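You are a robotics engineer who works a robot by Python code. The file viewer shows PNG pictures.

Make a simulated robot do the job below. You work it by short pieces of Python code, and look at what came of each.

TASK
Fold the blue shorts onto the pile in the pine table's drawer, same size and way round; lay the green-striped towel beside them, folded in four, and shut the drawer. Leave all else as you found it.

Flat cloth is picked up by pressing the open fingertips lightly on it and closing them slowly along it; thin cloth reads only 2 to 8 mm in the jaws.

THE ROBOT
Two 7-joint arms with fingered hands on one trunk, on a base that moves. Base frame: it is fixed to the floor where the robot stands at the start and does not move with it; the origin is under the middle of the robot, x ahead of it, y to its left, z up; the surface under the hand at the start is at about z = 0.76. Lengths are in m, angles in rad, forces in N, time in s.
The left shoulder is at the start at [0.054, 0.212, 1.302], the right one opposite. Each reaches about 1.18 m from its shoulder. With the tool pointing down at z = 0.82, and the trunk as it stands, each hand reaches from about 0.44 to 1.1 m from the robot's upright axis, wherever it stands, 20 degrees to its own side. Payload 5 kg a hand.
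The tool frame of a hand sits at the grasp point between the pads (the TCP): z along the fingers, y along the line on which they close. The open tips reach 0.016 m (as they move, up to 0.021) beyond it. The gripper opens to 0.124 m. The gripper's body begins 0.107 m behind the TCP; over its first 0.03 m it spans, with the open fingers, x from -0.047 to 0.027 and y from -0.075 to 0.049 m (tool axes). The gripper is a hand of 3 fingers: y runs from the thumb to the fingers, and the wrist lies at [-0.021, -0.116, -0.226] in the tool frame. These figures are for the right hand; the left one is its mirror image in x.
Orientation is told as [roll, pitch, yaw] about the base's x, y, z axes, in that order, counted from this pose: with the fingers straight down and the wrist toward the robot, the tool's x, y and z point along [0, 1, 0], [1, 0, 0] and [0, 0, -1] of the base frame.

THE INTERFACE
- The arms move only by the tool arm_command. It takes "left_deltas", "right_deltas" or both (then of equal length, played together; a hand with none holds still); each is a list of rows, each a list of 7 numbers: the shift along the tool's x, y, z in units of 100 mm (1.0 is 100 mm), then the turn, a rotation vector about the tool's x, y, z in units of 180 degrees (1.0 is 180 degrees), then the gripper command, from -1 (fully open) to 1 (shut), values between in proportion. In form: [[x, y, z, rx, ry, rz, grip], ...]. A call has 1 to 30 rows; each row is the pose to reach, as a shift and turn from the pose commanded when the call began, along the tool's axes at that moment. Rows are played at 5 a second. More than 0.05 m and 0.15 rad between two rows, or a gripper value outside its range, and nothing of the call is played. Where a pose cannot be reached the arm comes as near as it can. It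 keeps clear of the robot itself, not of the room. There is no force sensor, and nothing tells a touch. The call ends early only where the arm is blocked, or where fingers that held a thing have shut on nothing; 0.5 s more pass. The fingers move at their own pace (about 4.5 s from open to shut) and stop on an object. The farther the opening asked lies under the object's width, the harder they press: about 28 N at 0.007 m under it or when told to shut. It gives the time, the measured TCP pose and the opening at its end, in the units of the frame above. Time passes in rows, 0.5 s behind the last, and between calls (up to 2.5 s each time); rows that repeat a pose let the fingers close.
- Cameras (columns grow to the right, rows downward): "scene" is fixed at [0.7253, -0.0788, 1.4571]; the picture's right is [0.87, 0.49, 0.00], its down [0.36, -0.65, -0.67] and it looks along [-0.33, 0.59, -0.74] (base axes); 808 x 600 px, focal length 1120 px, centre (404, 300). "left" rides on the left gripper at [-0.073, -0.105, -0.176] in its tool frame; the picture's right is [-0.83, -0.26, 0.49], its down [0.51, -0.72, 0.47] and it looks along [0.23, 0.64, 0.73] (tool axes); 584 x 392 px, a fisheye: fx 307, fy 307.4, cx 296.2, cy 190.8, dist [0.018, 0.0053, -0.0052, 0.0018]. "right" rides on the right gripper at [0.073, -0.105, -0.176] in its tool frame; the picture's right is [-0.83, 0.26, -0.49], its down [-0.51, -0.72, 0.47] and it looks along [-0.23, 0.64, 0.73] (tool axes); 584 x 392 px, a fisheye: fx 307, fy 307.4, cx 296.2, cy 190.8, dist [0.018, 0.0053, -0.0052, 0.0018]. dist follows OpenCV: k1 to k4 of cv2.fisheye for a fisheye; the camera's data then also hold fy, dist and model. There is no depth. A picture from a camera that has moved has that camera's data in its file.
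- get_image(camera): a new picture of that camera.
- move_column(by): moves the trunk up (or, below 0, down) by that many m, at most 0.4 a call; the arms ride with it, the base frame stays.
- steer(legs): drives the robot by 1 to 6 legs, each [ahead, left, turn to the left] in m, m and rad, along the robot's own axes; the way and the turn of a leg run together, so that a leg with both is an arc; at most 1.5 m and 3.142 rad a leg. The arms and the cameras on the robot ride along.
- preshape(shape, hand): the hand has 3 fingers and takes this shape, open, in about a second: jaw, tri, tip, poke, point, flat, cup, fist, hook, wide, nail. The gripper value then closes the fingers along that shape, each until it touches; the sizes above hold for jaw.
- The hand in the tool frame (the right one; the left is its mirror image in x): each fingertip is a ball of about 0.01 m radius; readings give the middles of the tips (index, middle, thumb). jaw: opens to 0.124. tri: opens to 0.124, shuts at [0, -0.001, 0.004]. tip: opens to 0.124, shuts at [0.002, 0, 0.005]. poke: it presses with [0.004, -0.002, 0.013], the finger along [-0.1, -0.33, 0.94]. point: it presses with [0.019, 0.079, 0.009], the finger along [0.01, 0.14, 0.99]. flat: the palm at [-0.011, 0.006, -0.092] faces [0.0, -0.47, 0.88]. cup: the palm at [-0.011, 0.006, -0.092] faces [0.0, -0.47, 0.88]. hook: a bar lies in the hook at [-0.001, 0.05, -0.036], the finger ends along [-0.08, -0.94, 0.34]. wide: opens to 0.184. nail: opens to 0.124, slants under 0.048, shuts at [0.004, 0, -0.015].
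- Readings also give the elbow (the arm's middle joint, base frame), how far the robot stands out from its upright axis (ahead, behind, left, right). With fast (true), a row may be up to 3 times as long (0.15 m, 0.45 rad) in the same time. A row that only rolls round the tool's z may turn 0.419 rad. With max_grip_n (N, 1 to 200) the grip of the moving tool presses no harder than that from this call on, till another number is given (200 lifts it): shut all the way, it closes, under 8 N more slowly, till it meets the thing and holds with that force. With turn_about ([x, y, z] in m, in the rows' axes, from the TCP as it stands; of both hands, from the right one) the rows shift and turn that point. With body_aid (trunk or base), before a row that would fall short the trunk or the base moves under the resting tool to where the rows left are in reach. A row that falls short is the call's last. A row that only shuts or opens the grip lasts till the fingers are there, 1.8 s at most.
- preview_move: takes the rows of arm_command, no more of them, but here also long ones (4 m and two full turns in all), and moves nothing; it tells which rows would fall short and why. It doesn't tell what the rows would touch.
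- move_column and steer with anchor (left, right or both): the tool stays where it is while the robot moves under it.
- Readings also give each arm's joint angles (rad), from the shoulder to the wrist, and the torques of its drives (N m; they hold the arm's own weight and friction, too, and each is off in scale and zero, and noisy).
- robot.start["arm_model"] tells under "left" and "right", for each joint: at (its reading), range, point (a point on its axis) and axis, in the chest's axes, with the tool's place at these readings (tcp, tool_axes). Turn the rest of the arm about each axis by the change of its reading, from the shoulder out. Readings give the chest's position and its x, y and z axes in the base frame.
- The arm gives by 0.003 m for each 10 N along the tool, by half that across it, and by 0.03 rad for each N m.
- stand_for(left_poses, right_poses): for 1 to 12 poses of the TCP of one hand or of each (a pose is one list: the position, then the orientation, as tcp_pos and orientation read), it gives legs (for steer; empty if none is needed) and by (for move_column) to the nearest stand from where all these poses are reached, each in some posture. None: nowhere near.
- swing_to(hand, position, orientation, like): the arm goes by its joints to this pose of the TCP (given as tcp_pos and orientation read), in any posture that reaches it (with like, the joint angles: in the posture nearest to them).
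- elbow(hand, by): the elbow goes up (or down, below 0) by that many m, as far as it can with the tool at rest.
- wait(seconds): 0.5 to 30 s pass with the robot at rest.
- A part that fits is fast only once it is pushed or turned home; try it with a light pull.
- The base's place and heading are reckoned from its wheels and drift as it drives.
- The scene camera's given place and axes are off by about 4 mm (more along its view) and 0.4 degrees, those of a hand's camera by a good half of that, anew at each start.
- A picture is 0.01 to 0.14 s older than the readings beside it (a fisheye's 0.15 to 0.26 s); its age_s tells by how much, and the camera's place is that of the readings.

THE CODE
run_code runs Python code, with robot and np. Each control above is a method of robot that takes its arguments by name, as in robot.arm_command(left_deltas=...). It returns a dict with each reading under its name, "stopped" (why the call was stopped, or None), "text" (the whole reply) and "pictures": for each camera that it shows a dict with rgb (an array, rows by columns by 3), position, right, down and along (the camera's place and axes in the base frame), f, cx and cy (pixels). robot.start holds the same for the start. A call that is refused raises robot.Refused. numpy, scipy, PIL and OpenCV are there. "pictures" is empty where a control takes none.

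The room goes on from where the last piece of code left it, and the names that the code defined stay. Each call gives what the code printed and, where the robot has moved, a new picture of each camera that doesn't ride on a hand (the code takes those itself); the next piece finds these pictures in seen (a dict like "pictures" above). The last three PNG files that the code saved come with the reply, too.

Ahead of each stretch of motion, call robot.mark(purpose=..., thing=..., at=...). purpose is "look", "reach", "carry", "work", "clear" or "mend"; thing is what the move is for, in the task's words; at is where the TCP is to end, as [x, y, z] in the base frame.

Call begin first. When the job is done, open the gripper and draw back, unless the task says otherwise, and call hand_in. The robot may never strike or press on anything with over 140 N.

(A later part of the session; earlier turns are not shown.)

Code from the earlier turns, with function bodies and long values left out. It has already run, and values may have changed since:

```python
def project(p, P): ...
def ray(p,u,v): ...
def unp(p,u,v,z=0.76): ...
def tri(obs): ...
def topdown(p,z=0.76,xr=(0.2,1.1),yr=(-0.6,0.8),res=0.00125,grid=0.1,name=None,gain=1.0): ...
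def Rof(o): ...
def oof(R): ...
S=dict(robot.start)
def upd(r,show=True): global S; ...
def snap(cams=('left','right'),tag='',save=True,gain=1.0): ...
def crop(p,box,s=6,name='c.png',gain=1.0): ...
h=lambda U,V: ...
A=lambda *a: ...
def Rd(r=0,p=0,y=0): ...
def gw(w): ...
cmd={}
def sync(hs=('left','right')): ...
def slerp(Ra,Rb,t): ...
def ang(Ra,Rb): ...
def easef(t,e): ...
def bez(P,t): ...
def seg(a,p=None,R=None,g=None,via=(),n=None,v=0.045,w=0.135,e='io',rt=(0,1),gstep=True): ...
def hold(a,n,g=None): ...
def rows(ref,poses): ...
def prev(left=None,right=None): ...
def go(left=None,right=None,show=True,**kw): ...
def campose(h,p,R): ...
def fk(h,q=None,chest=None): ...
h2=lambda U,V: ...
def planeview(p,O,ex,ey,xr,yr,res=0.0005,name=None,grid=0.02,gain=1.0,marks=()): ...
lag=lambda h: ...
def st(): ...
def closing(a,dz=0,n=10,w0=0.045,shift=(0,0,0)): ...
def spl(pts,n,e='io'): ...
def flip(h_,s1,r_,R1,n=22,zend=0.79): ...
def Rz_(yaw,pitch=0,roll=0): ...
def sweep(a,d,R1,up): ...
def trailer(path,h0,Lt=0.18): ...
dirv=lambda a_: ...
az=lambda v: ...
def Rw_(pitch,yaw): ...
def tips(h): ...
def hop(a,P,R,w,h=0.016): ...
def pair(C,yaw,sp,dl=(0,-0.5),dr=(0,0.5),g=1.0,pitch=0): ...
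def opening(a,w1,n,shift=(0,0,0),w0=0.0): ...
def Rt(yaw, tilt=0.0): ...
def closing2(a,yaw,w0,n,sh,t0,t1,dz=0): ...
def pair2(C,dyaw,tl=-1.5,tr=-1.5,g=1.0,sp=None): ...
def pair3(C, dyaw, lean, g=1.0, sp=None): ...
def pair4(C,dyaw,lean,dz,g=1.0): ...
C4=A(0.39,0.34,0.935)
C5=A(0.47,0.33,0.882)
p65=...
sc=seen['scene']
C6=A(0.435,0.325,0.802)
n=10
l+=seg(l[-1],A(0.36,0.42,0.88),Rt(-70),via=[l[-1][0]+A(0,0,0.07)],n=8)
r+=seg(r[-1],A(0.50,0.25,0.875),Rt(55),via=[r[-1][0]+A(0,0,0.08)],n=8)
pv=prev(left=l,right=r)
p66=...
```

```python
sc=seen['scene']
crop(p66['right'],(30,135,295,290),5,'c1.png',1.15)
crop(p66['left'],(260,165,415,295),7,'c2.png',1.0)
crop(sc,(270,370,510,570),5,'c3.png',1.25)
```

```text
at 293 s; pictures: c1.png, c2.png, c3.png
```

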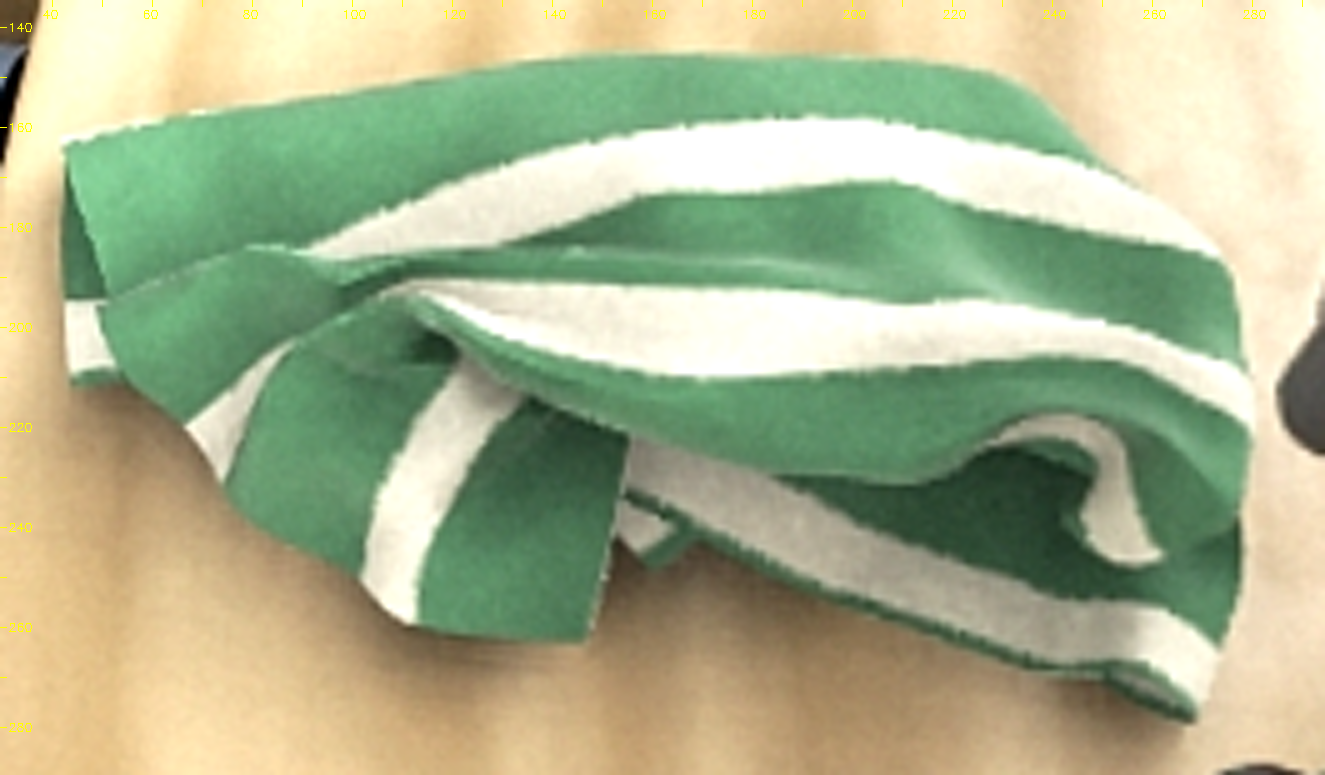

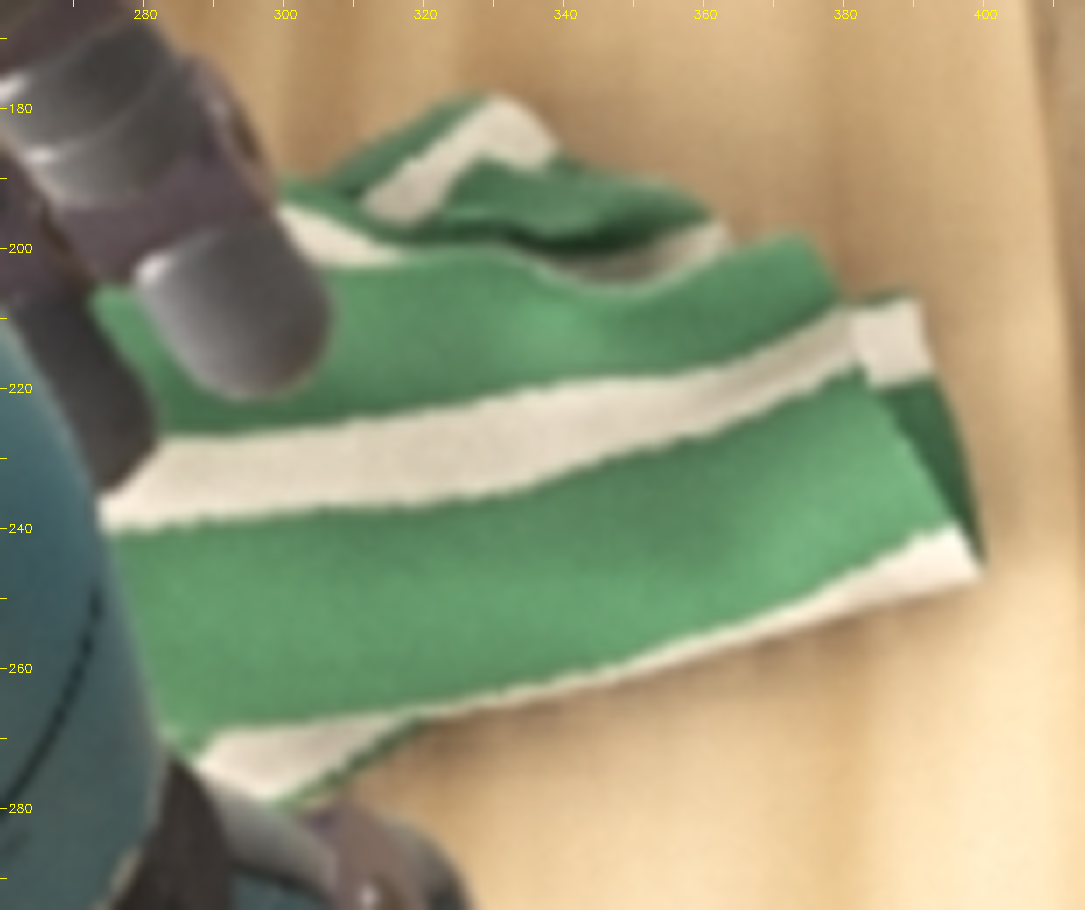

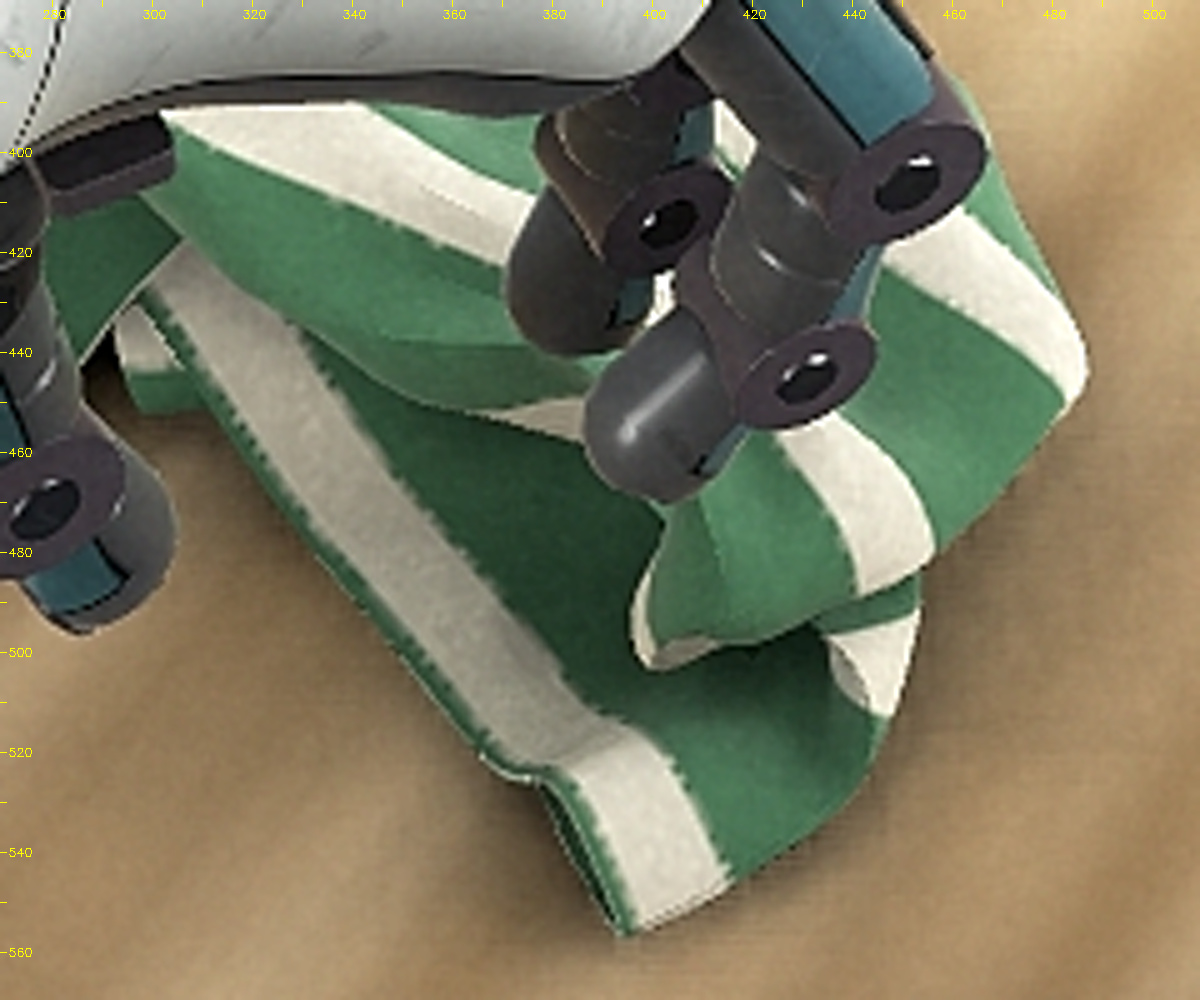

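```python
L6,R6=p66['left'],p66['right']
for nm,a_,b_ in [('s2 end',(336,187),(107,256)),('s2 mid',(331,181),(111,237)),('s2 top',(315,194),(128,210)),('s3 end',(362,198),(71,226)),('tip?',(322,179),(147,262)),('A+',(390,208),(44,211)),('s6 fold',(399,246),(43,163)),('mid',(375,199),(52,200))]:
    print(nm,tri([(L6,*a_),(R6,*b_)]))
print('flap edge',tri([(sc,305,417),(R6,156,224)]),tri([(sc,286,441),(R6,150,250)]))
print('inner bit',tri([(sc,297,452),(R6,160,248)]),'F1-',tri([(sc,394,557),(R6,268,279)]))
for z in (0.762,0.77,0.78): print(unp(R6,147,262,z))
topdown(R6,0.772,(0.27,0.6),(0.17,0.45),0.0004,0.05,'td.png');
```

```text
s2 end (array([0.374, 0.293, 0.764]), [0.0015380772127996415, 0.0015380772127997684])
s2 mid (array([0.375, 0.301, 0.787]), [0.003133418450600679, 0.0031334184506008203])
s2 top (array([0.39 , 0.32 , 0.798]), [0.0037482776394635285, 0.0037482776394634535])
s3 end (array([0.341, 0.321, 0.77 ]), [0.001316907699885689, 0.0013169076998856269])
tip? (array([0.402, 0.281, 0.767]), [0.008595855641659296, 0.008595855641659298])
A+ (array([0.312, 0.338, 0.765]), [0.0010478065506528808, 0.0010478065506529537])
s6 fold (array([0.306, 0.386, 0.772]), [0.0003479580721894196, 0.0003479580721895319])
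mid (array([0.323, 0.337, 0.788]), [0.0004181950492541756, 0.00041819504925423725])
flap edge (array([0.42 , 0.316, 0.783]), [0.0008178572637938732, 0.0008178572637938335]) (array([0.414, 0.296, 0.771]), [0.0019458197471889298, 0.0019458197471890165])
inner bit (array([0.424, 0.298, 0.764]), [0.00010070916758859217, 0.00010070916758870534]) F1- (array([0.53 , 0.255, 0.765]), [0.000847896124770397, 0.0008478961247703503])
[0.41  0.286 0.762]
[0.409 0.283 0.77 ]
[0.408 0.281 0.78 ]
at 293 s; pictures: td.png
```

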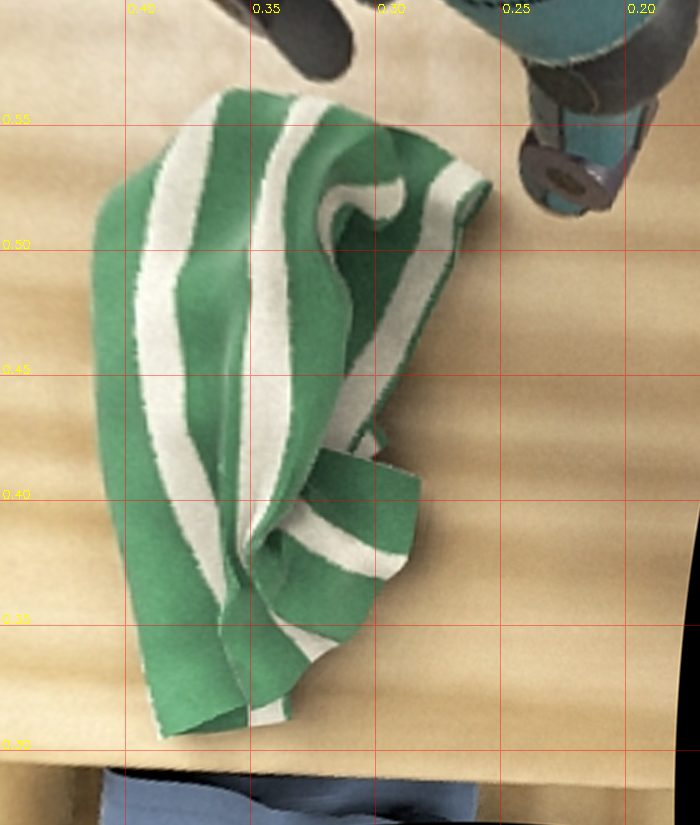

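```python
PR=A(0.3875,0.299,0.773)
robot.mark(purpose='mend',thing='green-striped towel',at=PR.tolist())
n=11
r=seg(cmd['right'],PR,Rt(75,-2),gw(0.04),via=[A(0.42,0.27,0.875),PR+A(0,0,0.07),PR+A(0,0,0.03)],n=n,rt=(0,0.7))
l=seg(cmd['left'],A(0.335,0.47,0.865),Rt(-70),gw(0.06),n=7)
pv=prev(left=l,right=r)
if 'every row' in pv['text']:
    go(left=l,right=r); st()
    p67=snap(['left','right'],'67')
```

```text
every row is in reach
left fingertips at the last pose, as now bent (base frame): [[0.338, 0.434, 0.86], [0.362, 0.443, 0.86], [0.323, 0.504, 0.861]]
right fingertips at the last pose, as now bent (base frame): [[0.388, 0.335, 0.77], [0.412, 0.329, 0.77], [0.378, 0.265, 0.769]]
t 295.8 stopped: None
  left [0.3343, 0.4699, 0.8653] [0.003, -0.003, -1.222] w 0.0578 elb [0.0503, 0.94, 1.1199]
  right [0.3874, 0.2998, 0.7772] [-0.005, -0.043, 1.307] w 0.0419 elb [0.0458, -0.0949, 1.1249]
  base [-0.3317, 0.4254, 0.004] chest [-0.295, 0.4254, 1.3093] trunk [-0.49, 0.073] out [0.77, 0.26, 0.6, 0.61]
left lag mm [-0.7 -0.1  0.3] rot [-0.002 -0.004 -0.   ] w 0.0578 [[-0.0091, 0.039, 0.0051], [0.0154, 0.0383, 0.0049], [0.0, -0.0413, 0.0047]] [39.56, 5.43, 18.29, 4.94, 0.56, 1.33, 0.17]
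right lag mm [-0.1  0.8  4.2] rot [ 0.007 -0.007 -0.002] w 0.0419 [[0.009, 0.0284, 0.0051], [-0.0162, 0.0282, 0.0033], [-0.0002, -0.0308, 0.0031]] [32.22, 6.98, 12.14, 6.12, 0.18, -0.05, -0.03]
at 296 s; pictures: scene, left67.png, right67.png
```

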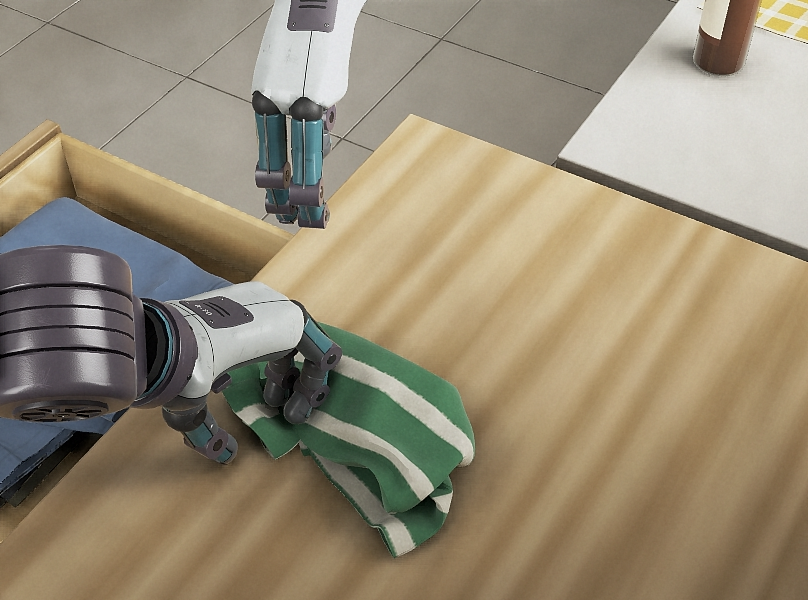

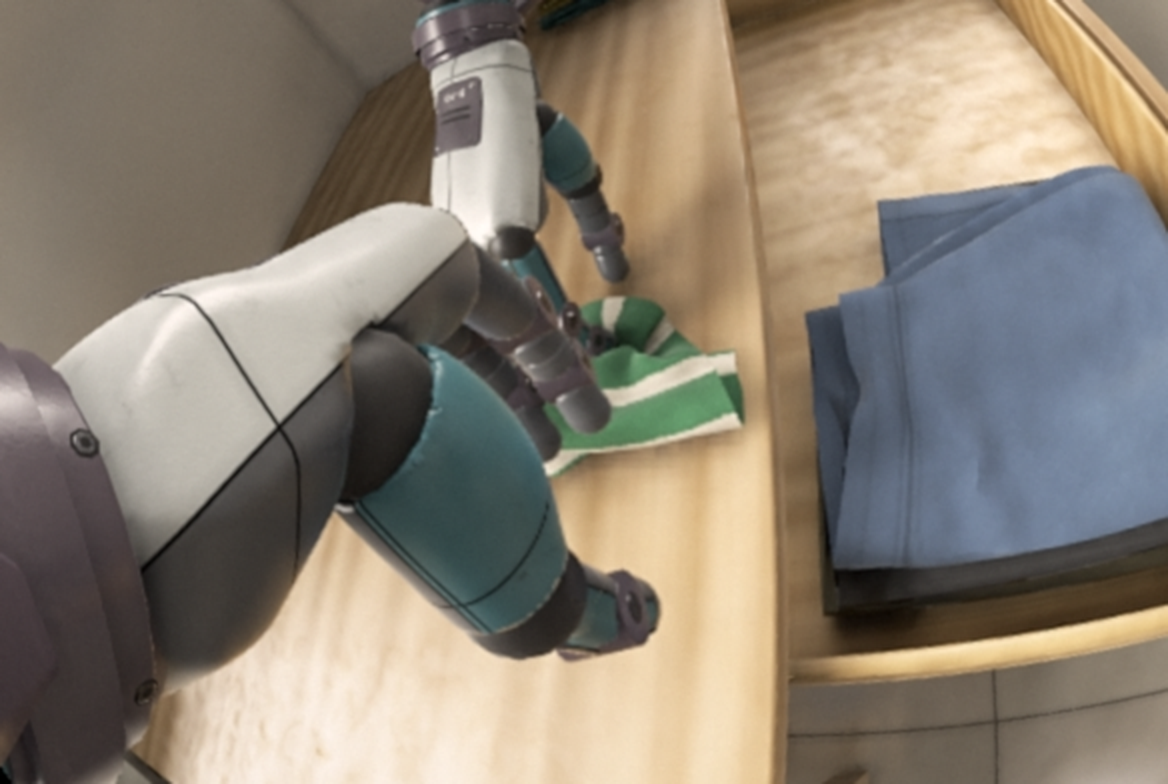

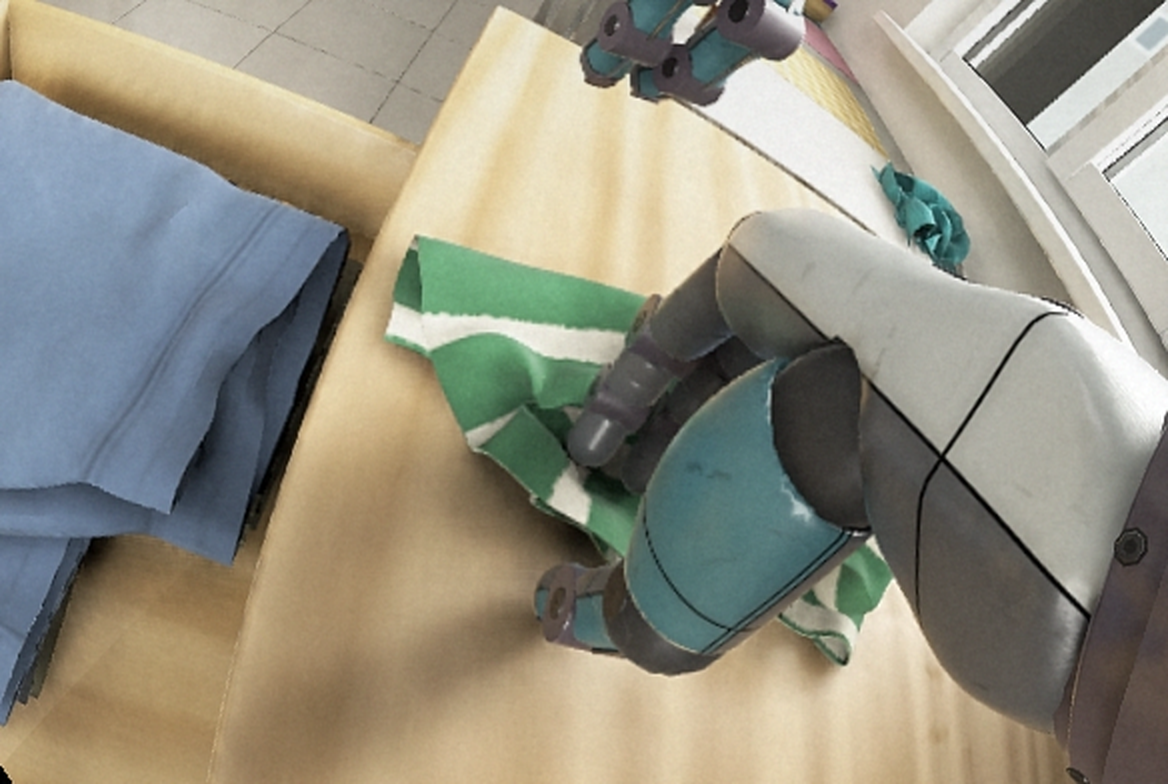

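```python
robot.mark(purpose='mend',thing='green-striped towel',at=[0.375,0.22,0.83])
r=closing2(cmd['right'],75,0.04,10,0.018,-2,-3,0.001)
go(right=r); st()
if S['right_gripper_width']>0.0005:
    r=seg(cmd['right'],A(0.375,0.225,0.83),Rt(55,0),via=[cmd['right'][0]+A(0,-0.005,0.045)],n=10)
    go(right=r); st()
p68=snap(['left','right'],'68')
```

```text
t 298.8 stopped: None
  left [0.335, 0.4701, 0.8651] [0.003, -0.003, -1.222] w 0.0578 elb [0.0503, 0.94, 1.1199]
  right [0.3922, 0.3163, 0.7757] [0.0, -0.056, 1.309] w 0.0059 elb [0.053, -0.085, 1.1189]
  base [-0.3316, 0.4254, 0.004] chest [-0.294, 0.4258, 1.309] trunk [-0.49, 0.073] out [0.78, 0.26, 0.6, 0.6]
left lag mm [0.  0.1 0.1] rot [-0.002 -0.004 -0.   ] w 0.0578 [[-0.0091, 0.039, 0.0051], [0.0154, 0.0383, 0.0049], [0.0, -0.0413, 0.0047]] [39.06, 4.78, 17.42, 5.96, 0.66, 1.43, 0.19]
right lag mm [ 0.  -0.1  1.7] rot [ 0.004 -0.001  0.   ] w 0.0059 [[0.0086, 0.0094, 0.0041], [-0.0151, 0.0062, 0.0005], [0.0007, -0.0043, -0.0007]] [35.81, 5.71, 14.1, 7.43, 0.58, 0.37, -0.06]
t 301.4 stopped: None
  left [0.3352, 0.47, 0.865] [0.003, -0.003, -1.222] w 0.0578 elb [0.0503, 0.94, 1.1199]
  right [0.3748, 0.2249, 0.83] [0.002, -0.003, 0.96] w 0.0026 elb [-0.0, -0.1581, 1.1759]
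  base [-0.3316, 0.4254, 0.004] chest [-0.2936, 0.4256, 1.3088] trunk [-0.49, 0.073] out [0.76, 0.26, 0.6, 0.67]
left lag mm [0.2 0.  0. ] rot [-0.002 -0.004 -0.   ] w 0.0578 [[-0.0091, 0.039, 0.0051], [0.0154, 0.0383, 0.0049], [0.0, -0.0413, 0.0047]] [40.5, 5.09, 18.6, 5.36, 0.55, 1.34, 0.21]
right lag mm [-0.2 -0.1  0. ] rot [ 0.004 -0.     0.   ] w 0.0026 [[0.0058, 0.0096, 0.0054], [-0.0158, 0.0049, 0.0013], [-0.0002, -0.0051, 0.0008]] [35.54, 6.66, 17.13, 6.03, 0.54, 0.71, 0.08]
at 302 s; pictures: scene, left68.png, right68.png
```

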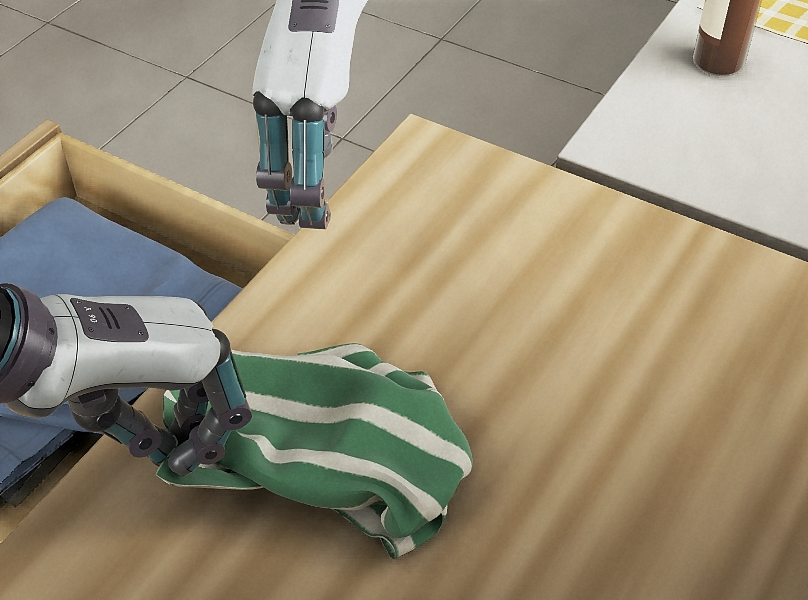

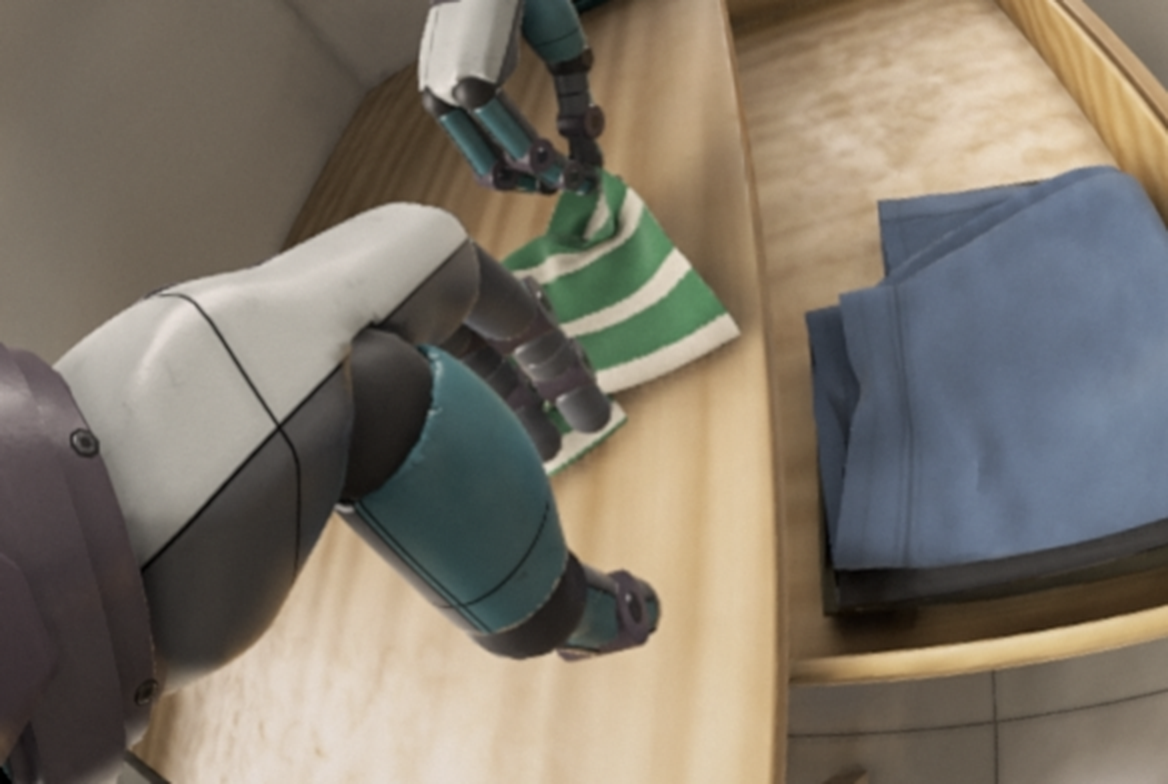

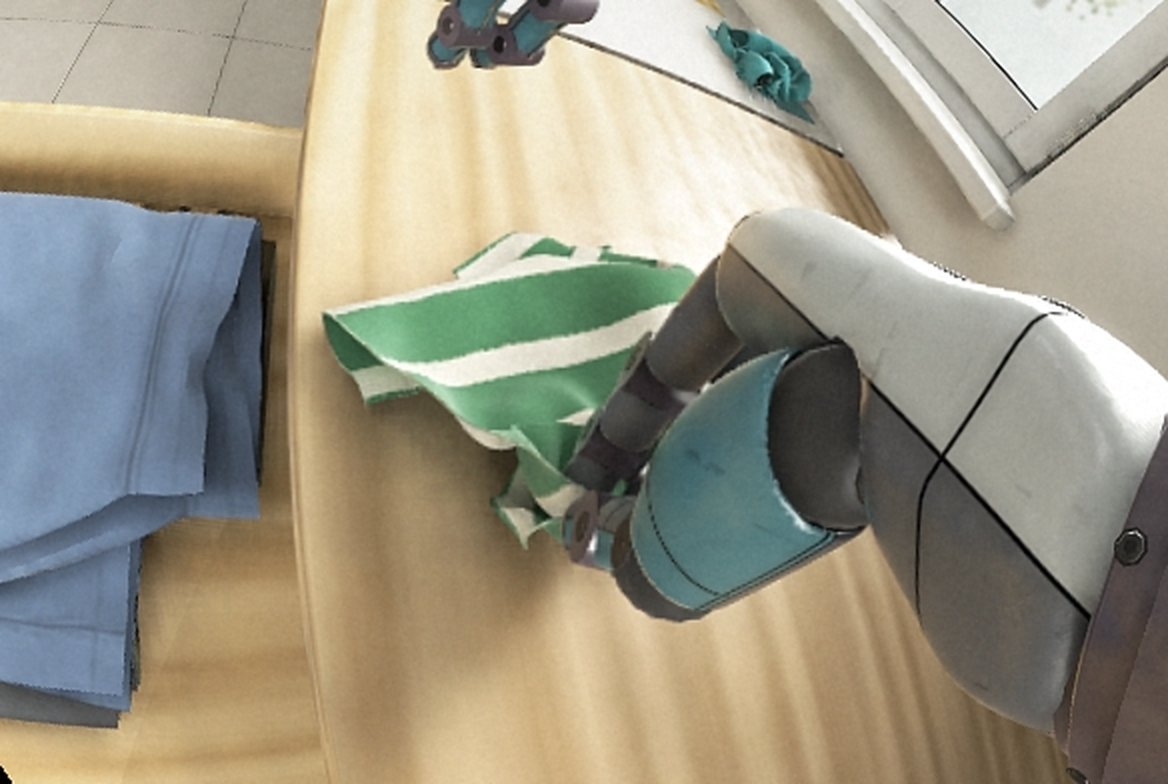

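```python
robot.mark(purpose='mend',thing='green-striped towel',at=[0.345,0.42,1.06])
n=16
r=seg(cmd['right'],A(0.345,0.42,1.06),Rt(10,0),via=[A(0.37,0.26,0.95),A(0.35,0.34,1.04)],n=n)
l=seg(cmd['left'],A(0.33,0.64,0.87),Rt(-25),n=12)
pv=prev(left=l,right=r)
if 'every row' in pv['text']:
    go(left=l,right=r); st()
    p69=snap(['left','right'],'69')
```

```text
every row is in reach
left fingertips at the last pose, as now bent (base frame): [[0.361, 0.615, 0.865], [0.372, 0.638, 0.865], [0.293, 0.657, 0.866]]
right fingertips at the last pose, as now bent (base frame): [[0.354, 0.428, 1.056], [0.352, 0.405, 1.06], [0.34, 0.419, 1.06]]
t 305.1 stopped: None
  left [0.33, 0.64, 0.8699] [0.005, 0.0, -0.438] w 0.0579 elb [-0.0591, 1.036, 1.144]
  right [0.3446, 0.4203, 1.0607] [-0.005, 0.002, 0.178] w 0.0022 elb [0.122, -0.0462, 1.2308]
  base [-0.3316, 0.4254, 0.004] chest [-0.2936, 0.4265, 1.3089] trunk [-0.49, 0.073] out [0.75, 0.26, 0.7, 0.55]
left lag mm [ 0.   0.  -0.1] rot [ 0.005 -0.002 -0.002] w 0.0579 [[-0.0091, 0.039, 0.0051], [0.0154, 0.0383, 0.0049], [0.0, -0.0413, 0.0047]] [31.68, 12.88, 18.53, 5.68, -0.18, 1.46, 0.01]
right lag mm [-0.4  0.3  0.7] rot [-0.005  0.001  0.003] w 0.0022 [[0.0058, 0.0096, 0.0054], [-0.0146, 0.0044, 0.0009], [0.0003, -0.004, 0.0011]] [38.16, 0.42, 16.52, 3.51, -1.4, 0.33, -0.15]
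at 306 s; pictures: scene, left69.png, right69.png
```

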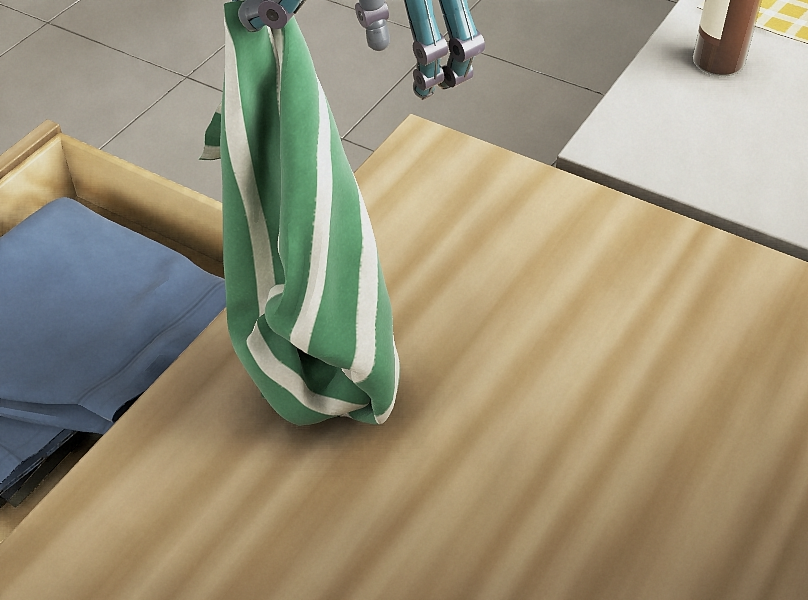

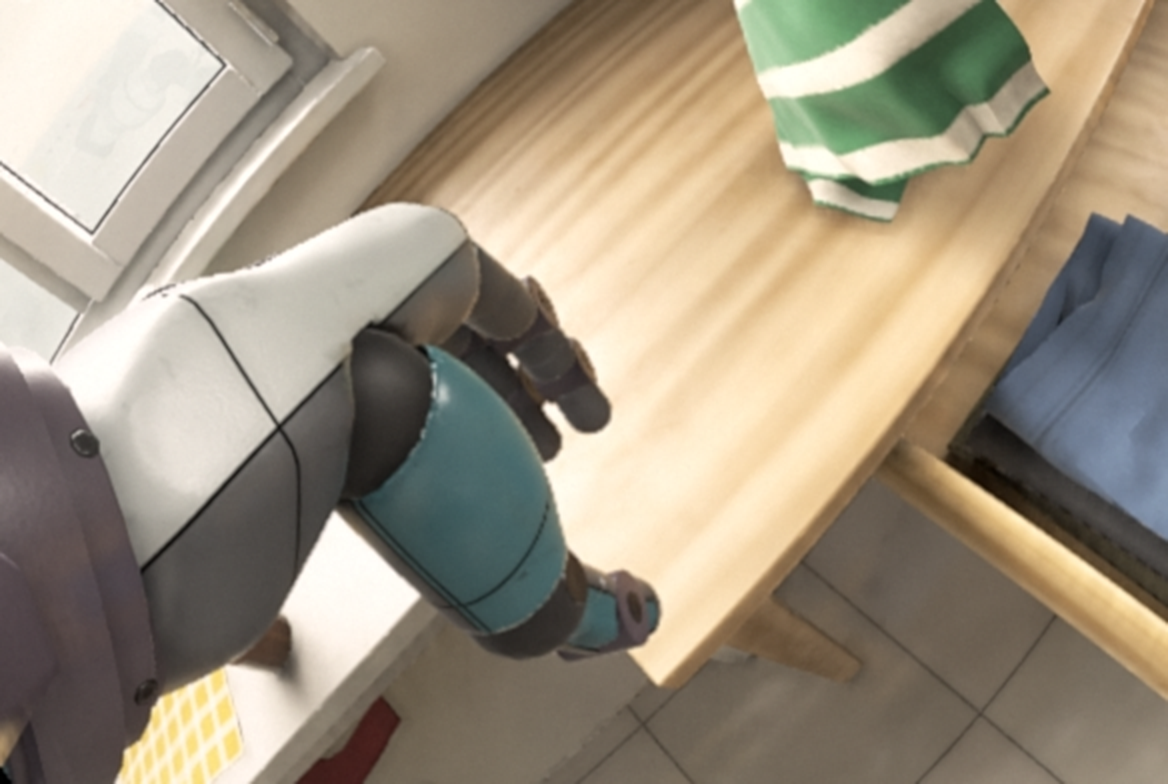

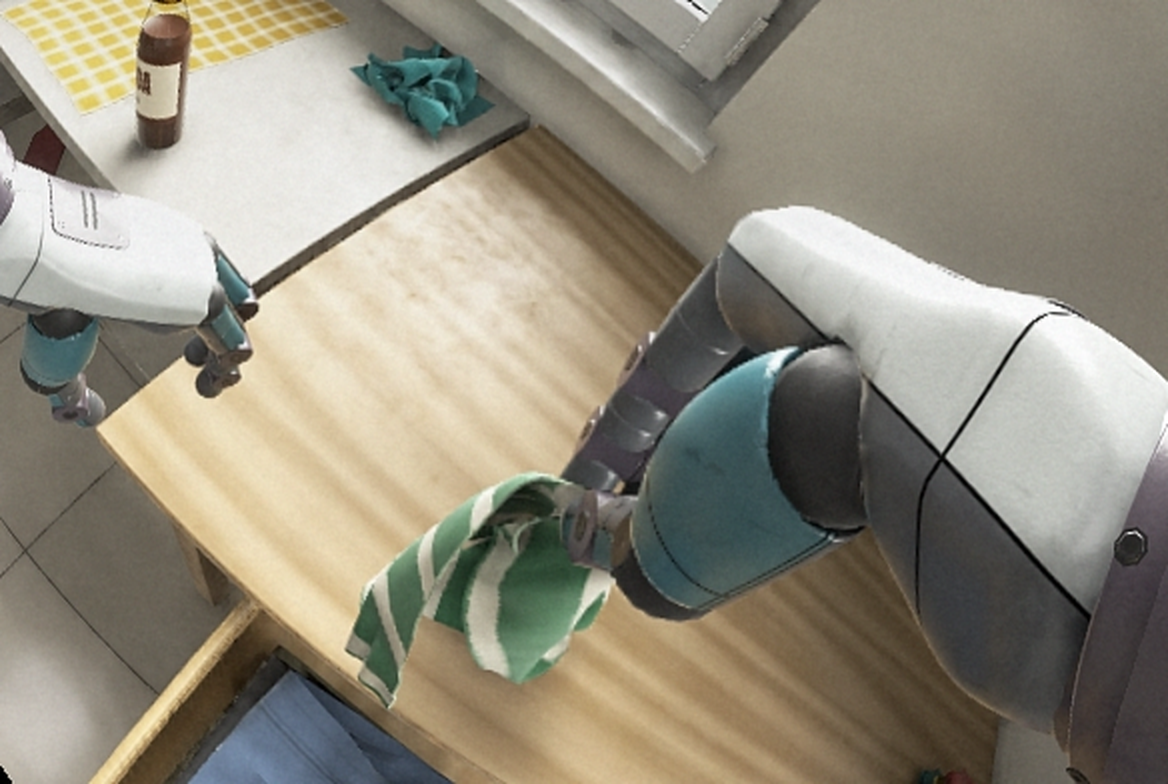

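```python
sc=seen['scene']; L6,R6=p69['left'],p69['right']
print('A+',tri([(L6,*h2(1049,91)),(R6,*h2(388,708)),(sc,199,159)]))
print('s7 kink',tri([(L6,*h2(1005,135)),(R6,*h2(346,651))]))
print('s6 at A',tri([(L6,*h2(1000,5)),(R6,*h2(400,650))]))
print('B+?',unp(L6,*h2(892,221),0.763),unp(L6,*h2(815,205),0.763),unp(sc,380,423,0.765),unp(sc,300,425,0.765))
crop(R6,(160,220,330,370),6,'c1.png',1.0); crop(L6,(350,0,540,130),6,'c2.png',1.0)
```

```text
A+ (array([0.268, 0.417, 0.892]), [0.0030141876862942642, 0.0033810106006127937, 0.0021851131644116343])
s7 kink (array([0.279, 0.448, 0.887]), [0.004262946820910382, 0.004262946820910364])
s6 at A (array([0.287, 0.43 , 0.93 ]), [0.006613669111141574, 0.006613669111141561])
B+? [0.365 0.412 0.763] [0.418 0.42  0.763] [0.465 0.35  0.765] [0.413 0.319 0.765]
at 306 s; pictures: c1.png, c2.png
```

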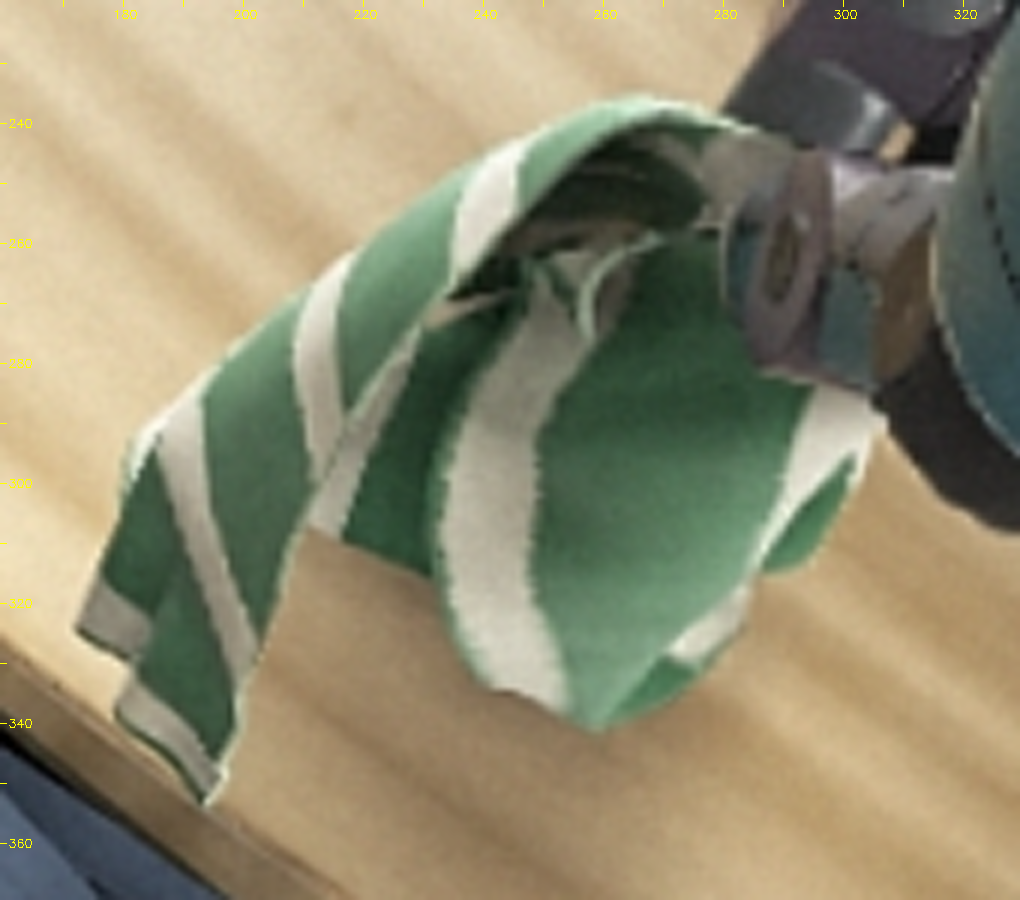

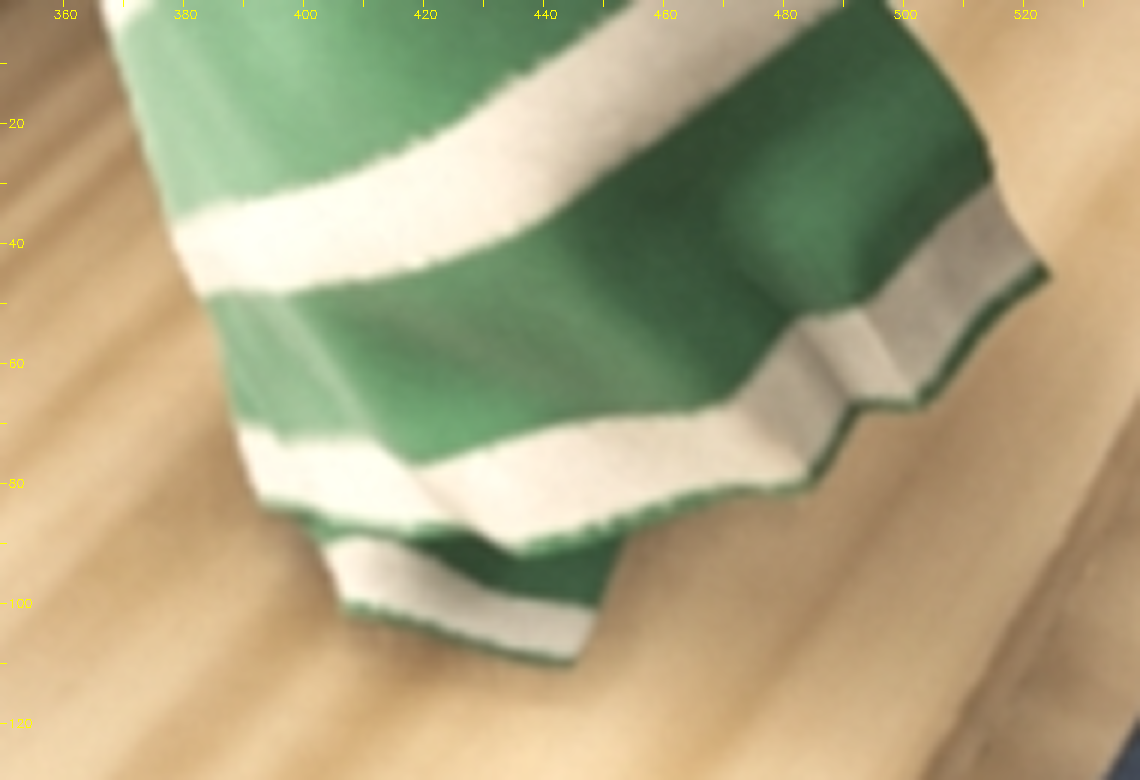

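```python
a=cmd['right']
pts=[a[0],A(0.46,0.425,1.075),A(0.565,0.43,1.05),A(0.565,0.44,0.985),A(0.50,0.435,0.94),A(0.455,0.36,0.895),A(0.43,0.285,0.86)]
f=spl(pts,0); n=28
robot.mark(purpose='mend',thing='green-striped towel',at=pts[-1].tolist())
r=[]
for i in range(1,n+1):
    t=easef(i/n,'io'); r.append((f(t),Rt(10-15*t,0),1.0))
print(np.array([x[0] for x in r])[::2])
pv=prev(right=r)
if 'every row' in pv['text']:
    go(right=r); st()
    p70=snap(['left','right'],'70')
```

```text
[[0.354 0.421 1.062]
 [0.379 0.422 1.065]
 [0.412 0.423 1.07 ]
 [0.453 0.425 1.074]
 [0.504 0.426 1.076]
 [0.551 0.428 1.064]
 [0.573 0.434 1.024]
 [0.558 0.442 0.975]
 [0.515 0.44  0.947]
 [0.48  0.418 0.926]
 [0.462 0.381 0.906]
 [0.45  0.345 0.888]
 [0.44  0.316 0.874]
 [0.433 0.294 0.864]]
every row is in reach
right fingertips at the last pose, as now bent (base frame): [[0.44, 0.29, 0.856], [0.434, 0.27, 0.859], [0.426, 0.285, 0.86]]
t 312.2 stopped: None
  left [0.3298, 0.6396, 0.8702] [0.005, 0.0, -0.438] w 0.0579 elb [-0.059, 1.036, 1.145]
  right [0.4295, 0.2846, 0.8608] [0.0, -0.002, -0.086] w 0.0022 elb [0.0659, -0.0889, 1.1538]
  base [-0.3316, 0.4254, 0.004] chest [-0.2941, 0.4255, 1.3097] trunk [-0.49, 0.073] out [0.82, 0.26, 0.7, 0.6]
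left lag mm [-0.2 -0.4  0.2] rot [ 0.005 -0.002 -0.002] w 0.0579 [[-0.0091, 0.039, 0.0051], [0.0154, 0.0383, 0.0049], [0.0, -0.0413, 0.0047]] [31.39, 12.2, 17.4, 5.24, -0.43, 1.11, 0.17]
right lag mm [-0.5 -0.4  0.8] rot [-0.    -0.002  0.001] w 0.0022 [[0.0058, 0.0096, 0.0054], [-0.0146, 0.0044, 0.0009], [0.0003, -0.004, 0.0011]] [36.61, 3.94, 16.9, 6.28, -1.26, 0.2, -0.06]
at 312 s; pictures: scene, left70.png, right70.png
```

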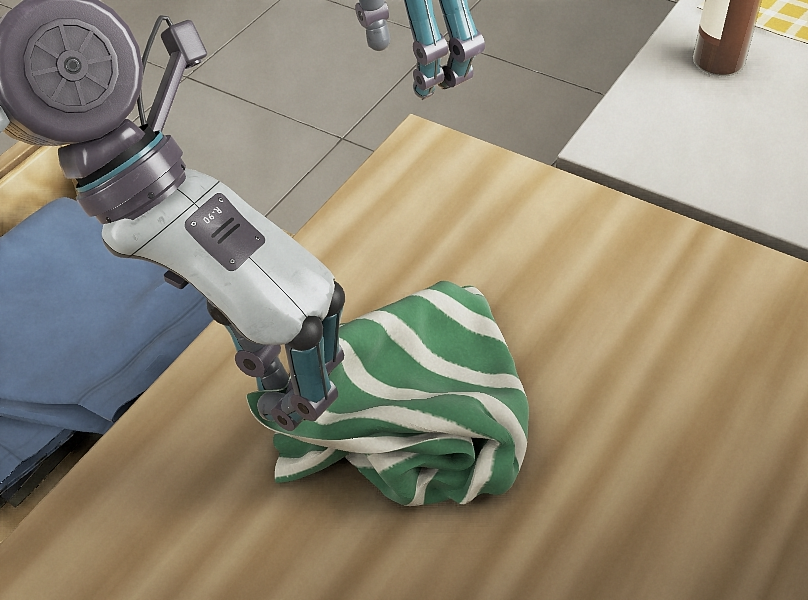

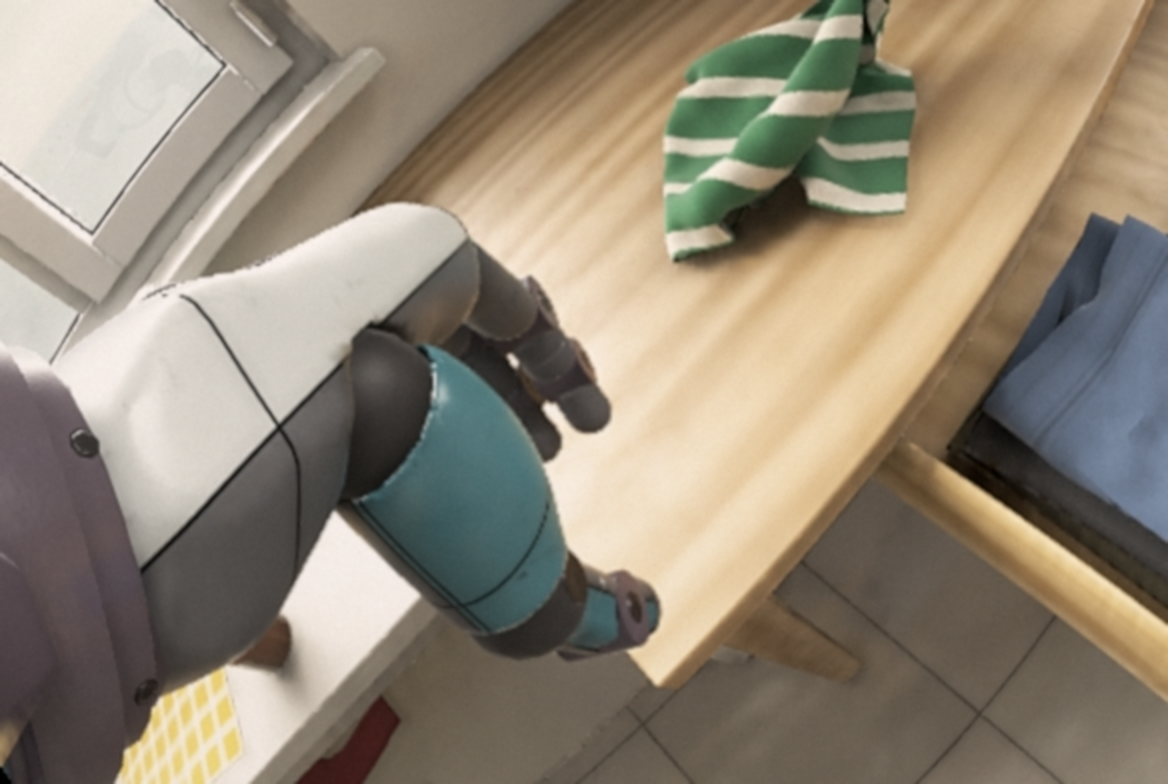

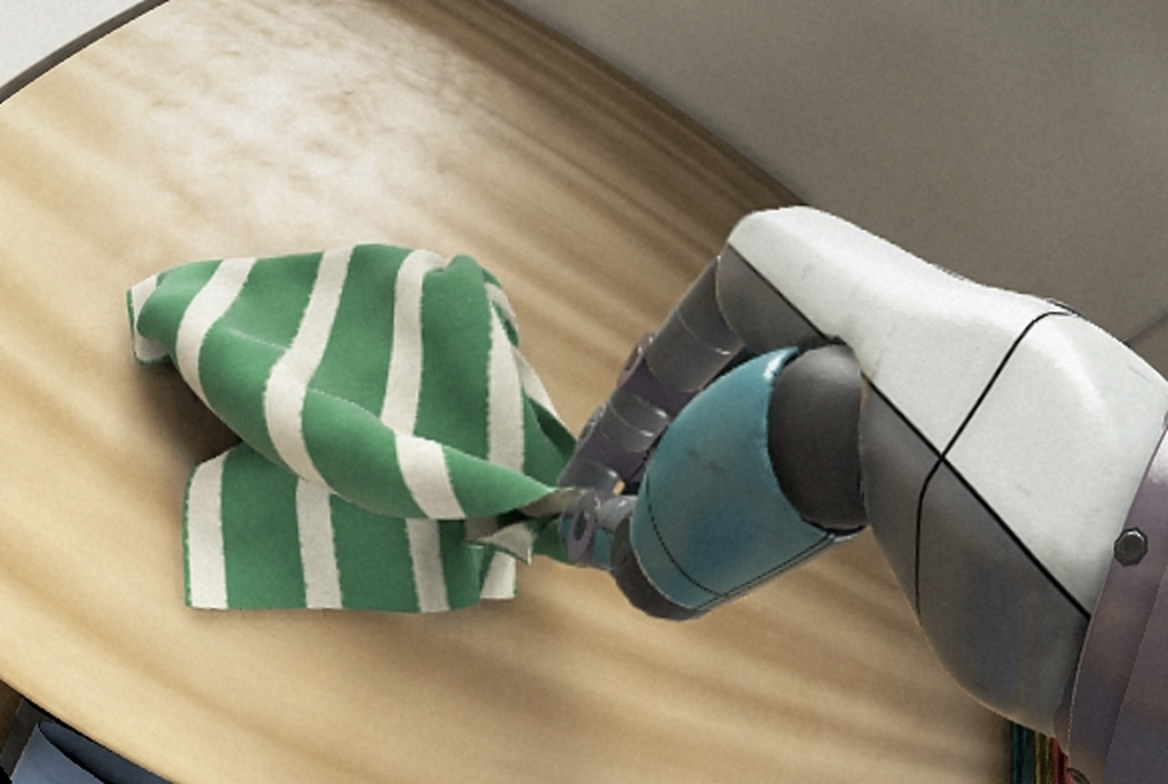

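```python
sc=seen['scene']; L6,R6=p70['left'],p70['right']
crop(R6,(150,200,320,325),7,'c1.png',1.15); crop(L6,(360,0,480,125),8,'c2.png',1.1); crop(sc,(230,350,430,520),6,'c3.png',1.3)
print('corner',tri([(L6,*h2(906,212)),(R6,*h2(187,607))]))
print('c2',tri([(sc,276,482),(R6,*h2(516,597))]))
print('up',tri([(sc,246,395),(R6,*h2(528,562))]))
print(unp(R6,*h2(187,490),0.763),unp(R6,*h2(445,611),0.763))
```

```text
corner (array([0.357, 0.407, 0.769]), [0.0002711766316682485, 0.0002711766316683226])
c2 (array([0.423, 0.27 , 0.759]), [0.00012483171022918587, 0.00012483171022918522])
up (array([0.405, 0.289, 0.835]), [0.009891847538657957, 0.009891847538658015])
[0.403 0.43  0.763] [0.402 0.303 0.763]
at 312 s; pictures: c1.png, c2.png, c3.png
```

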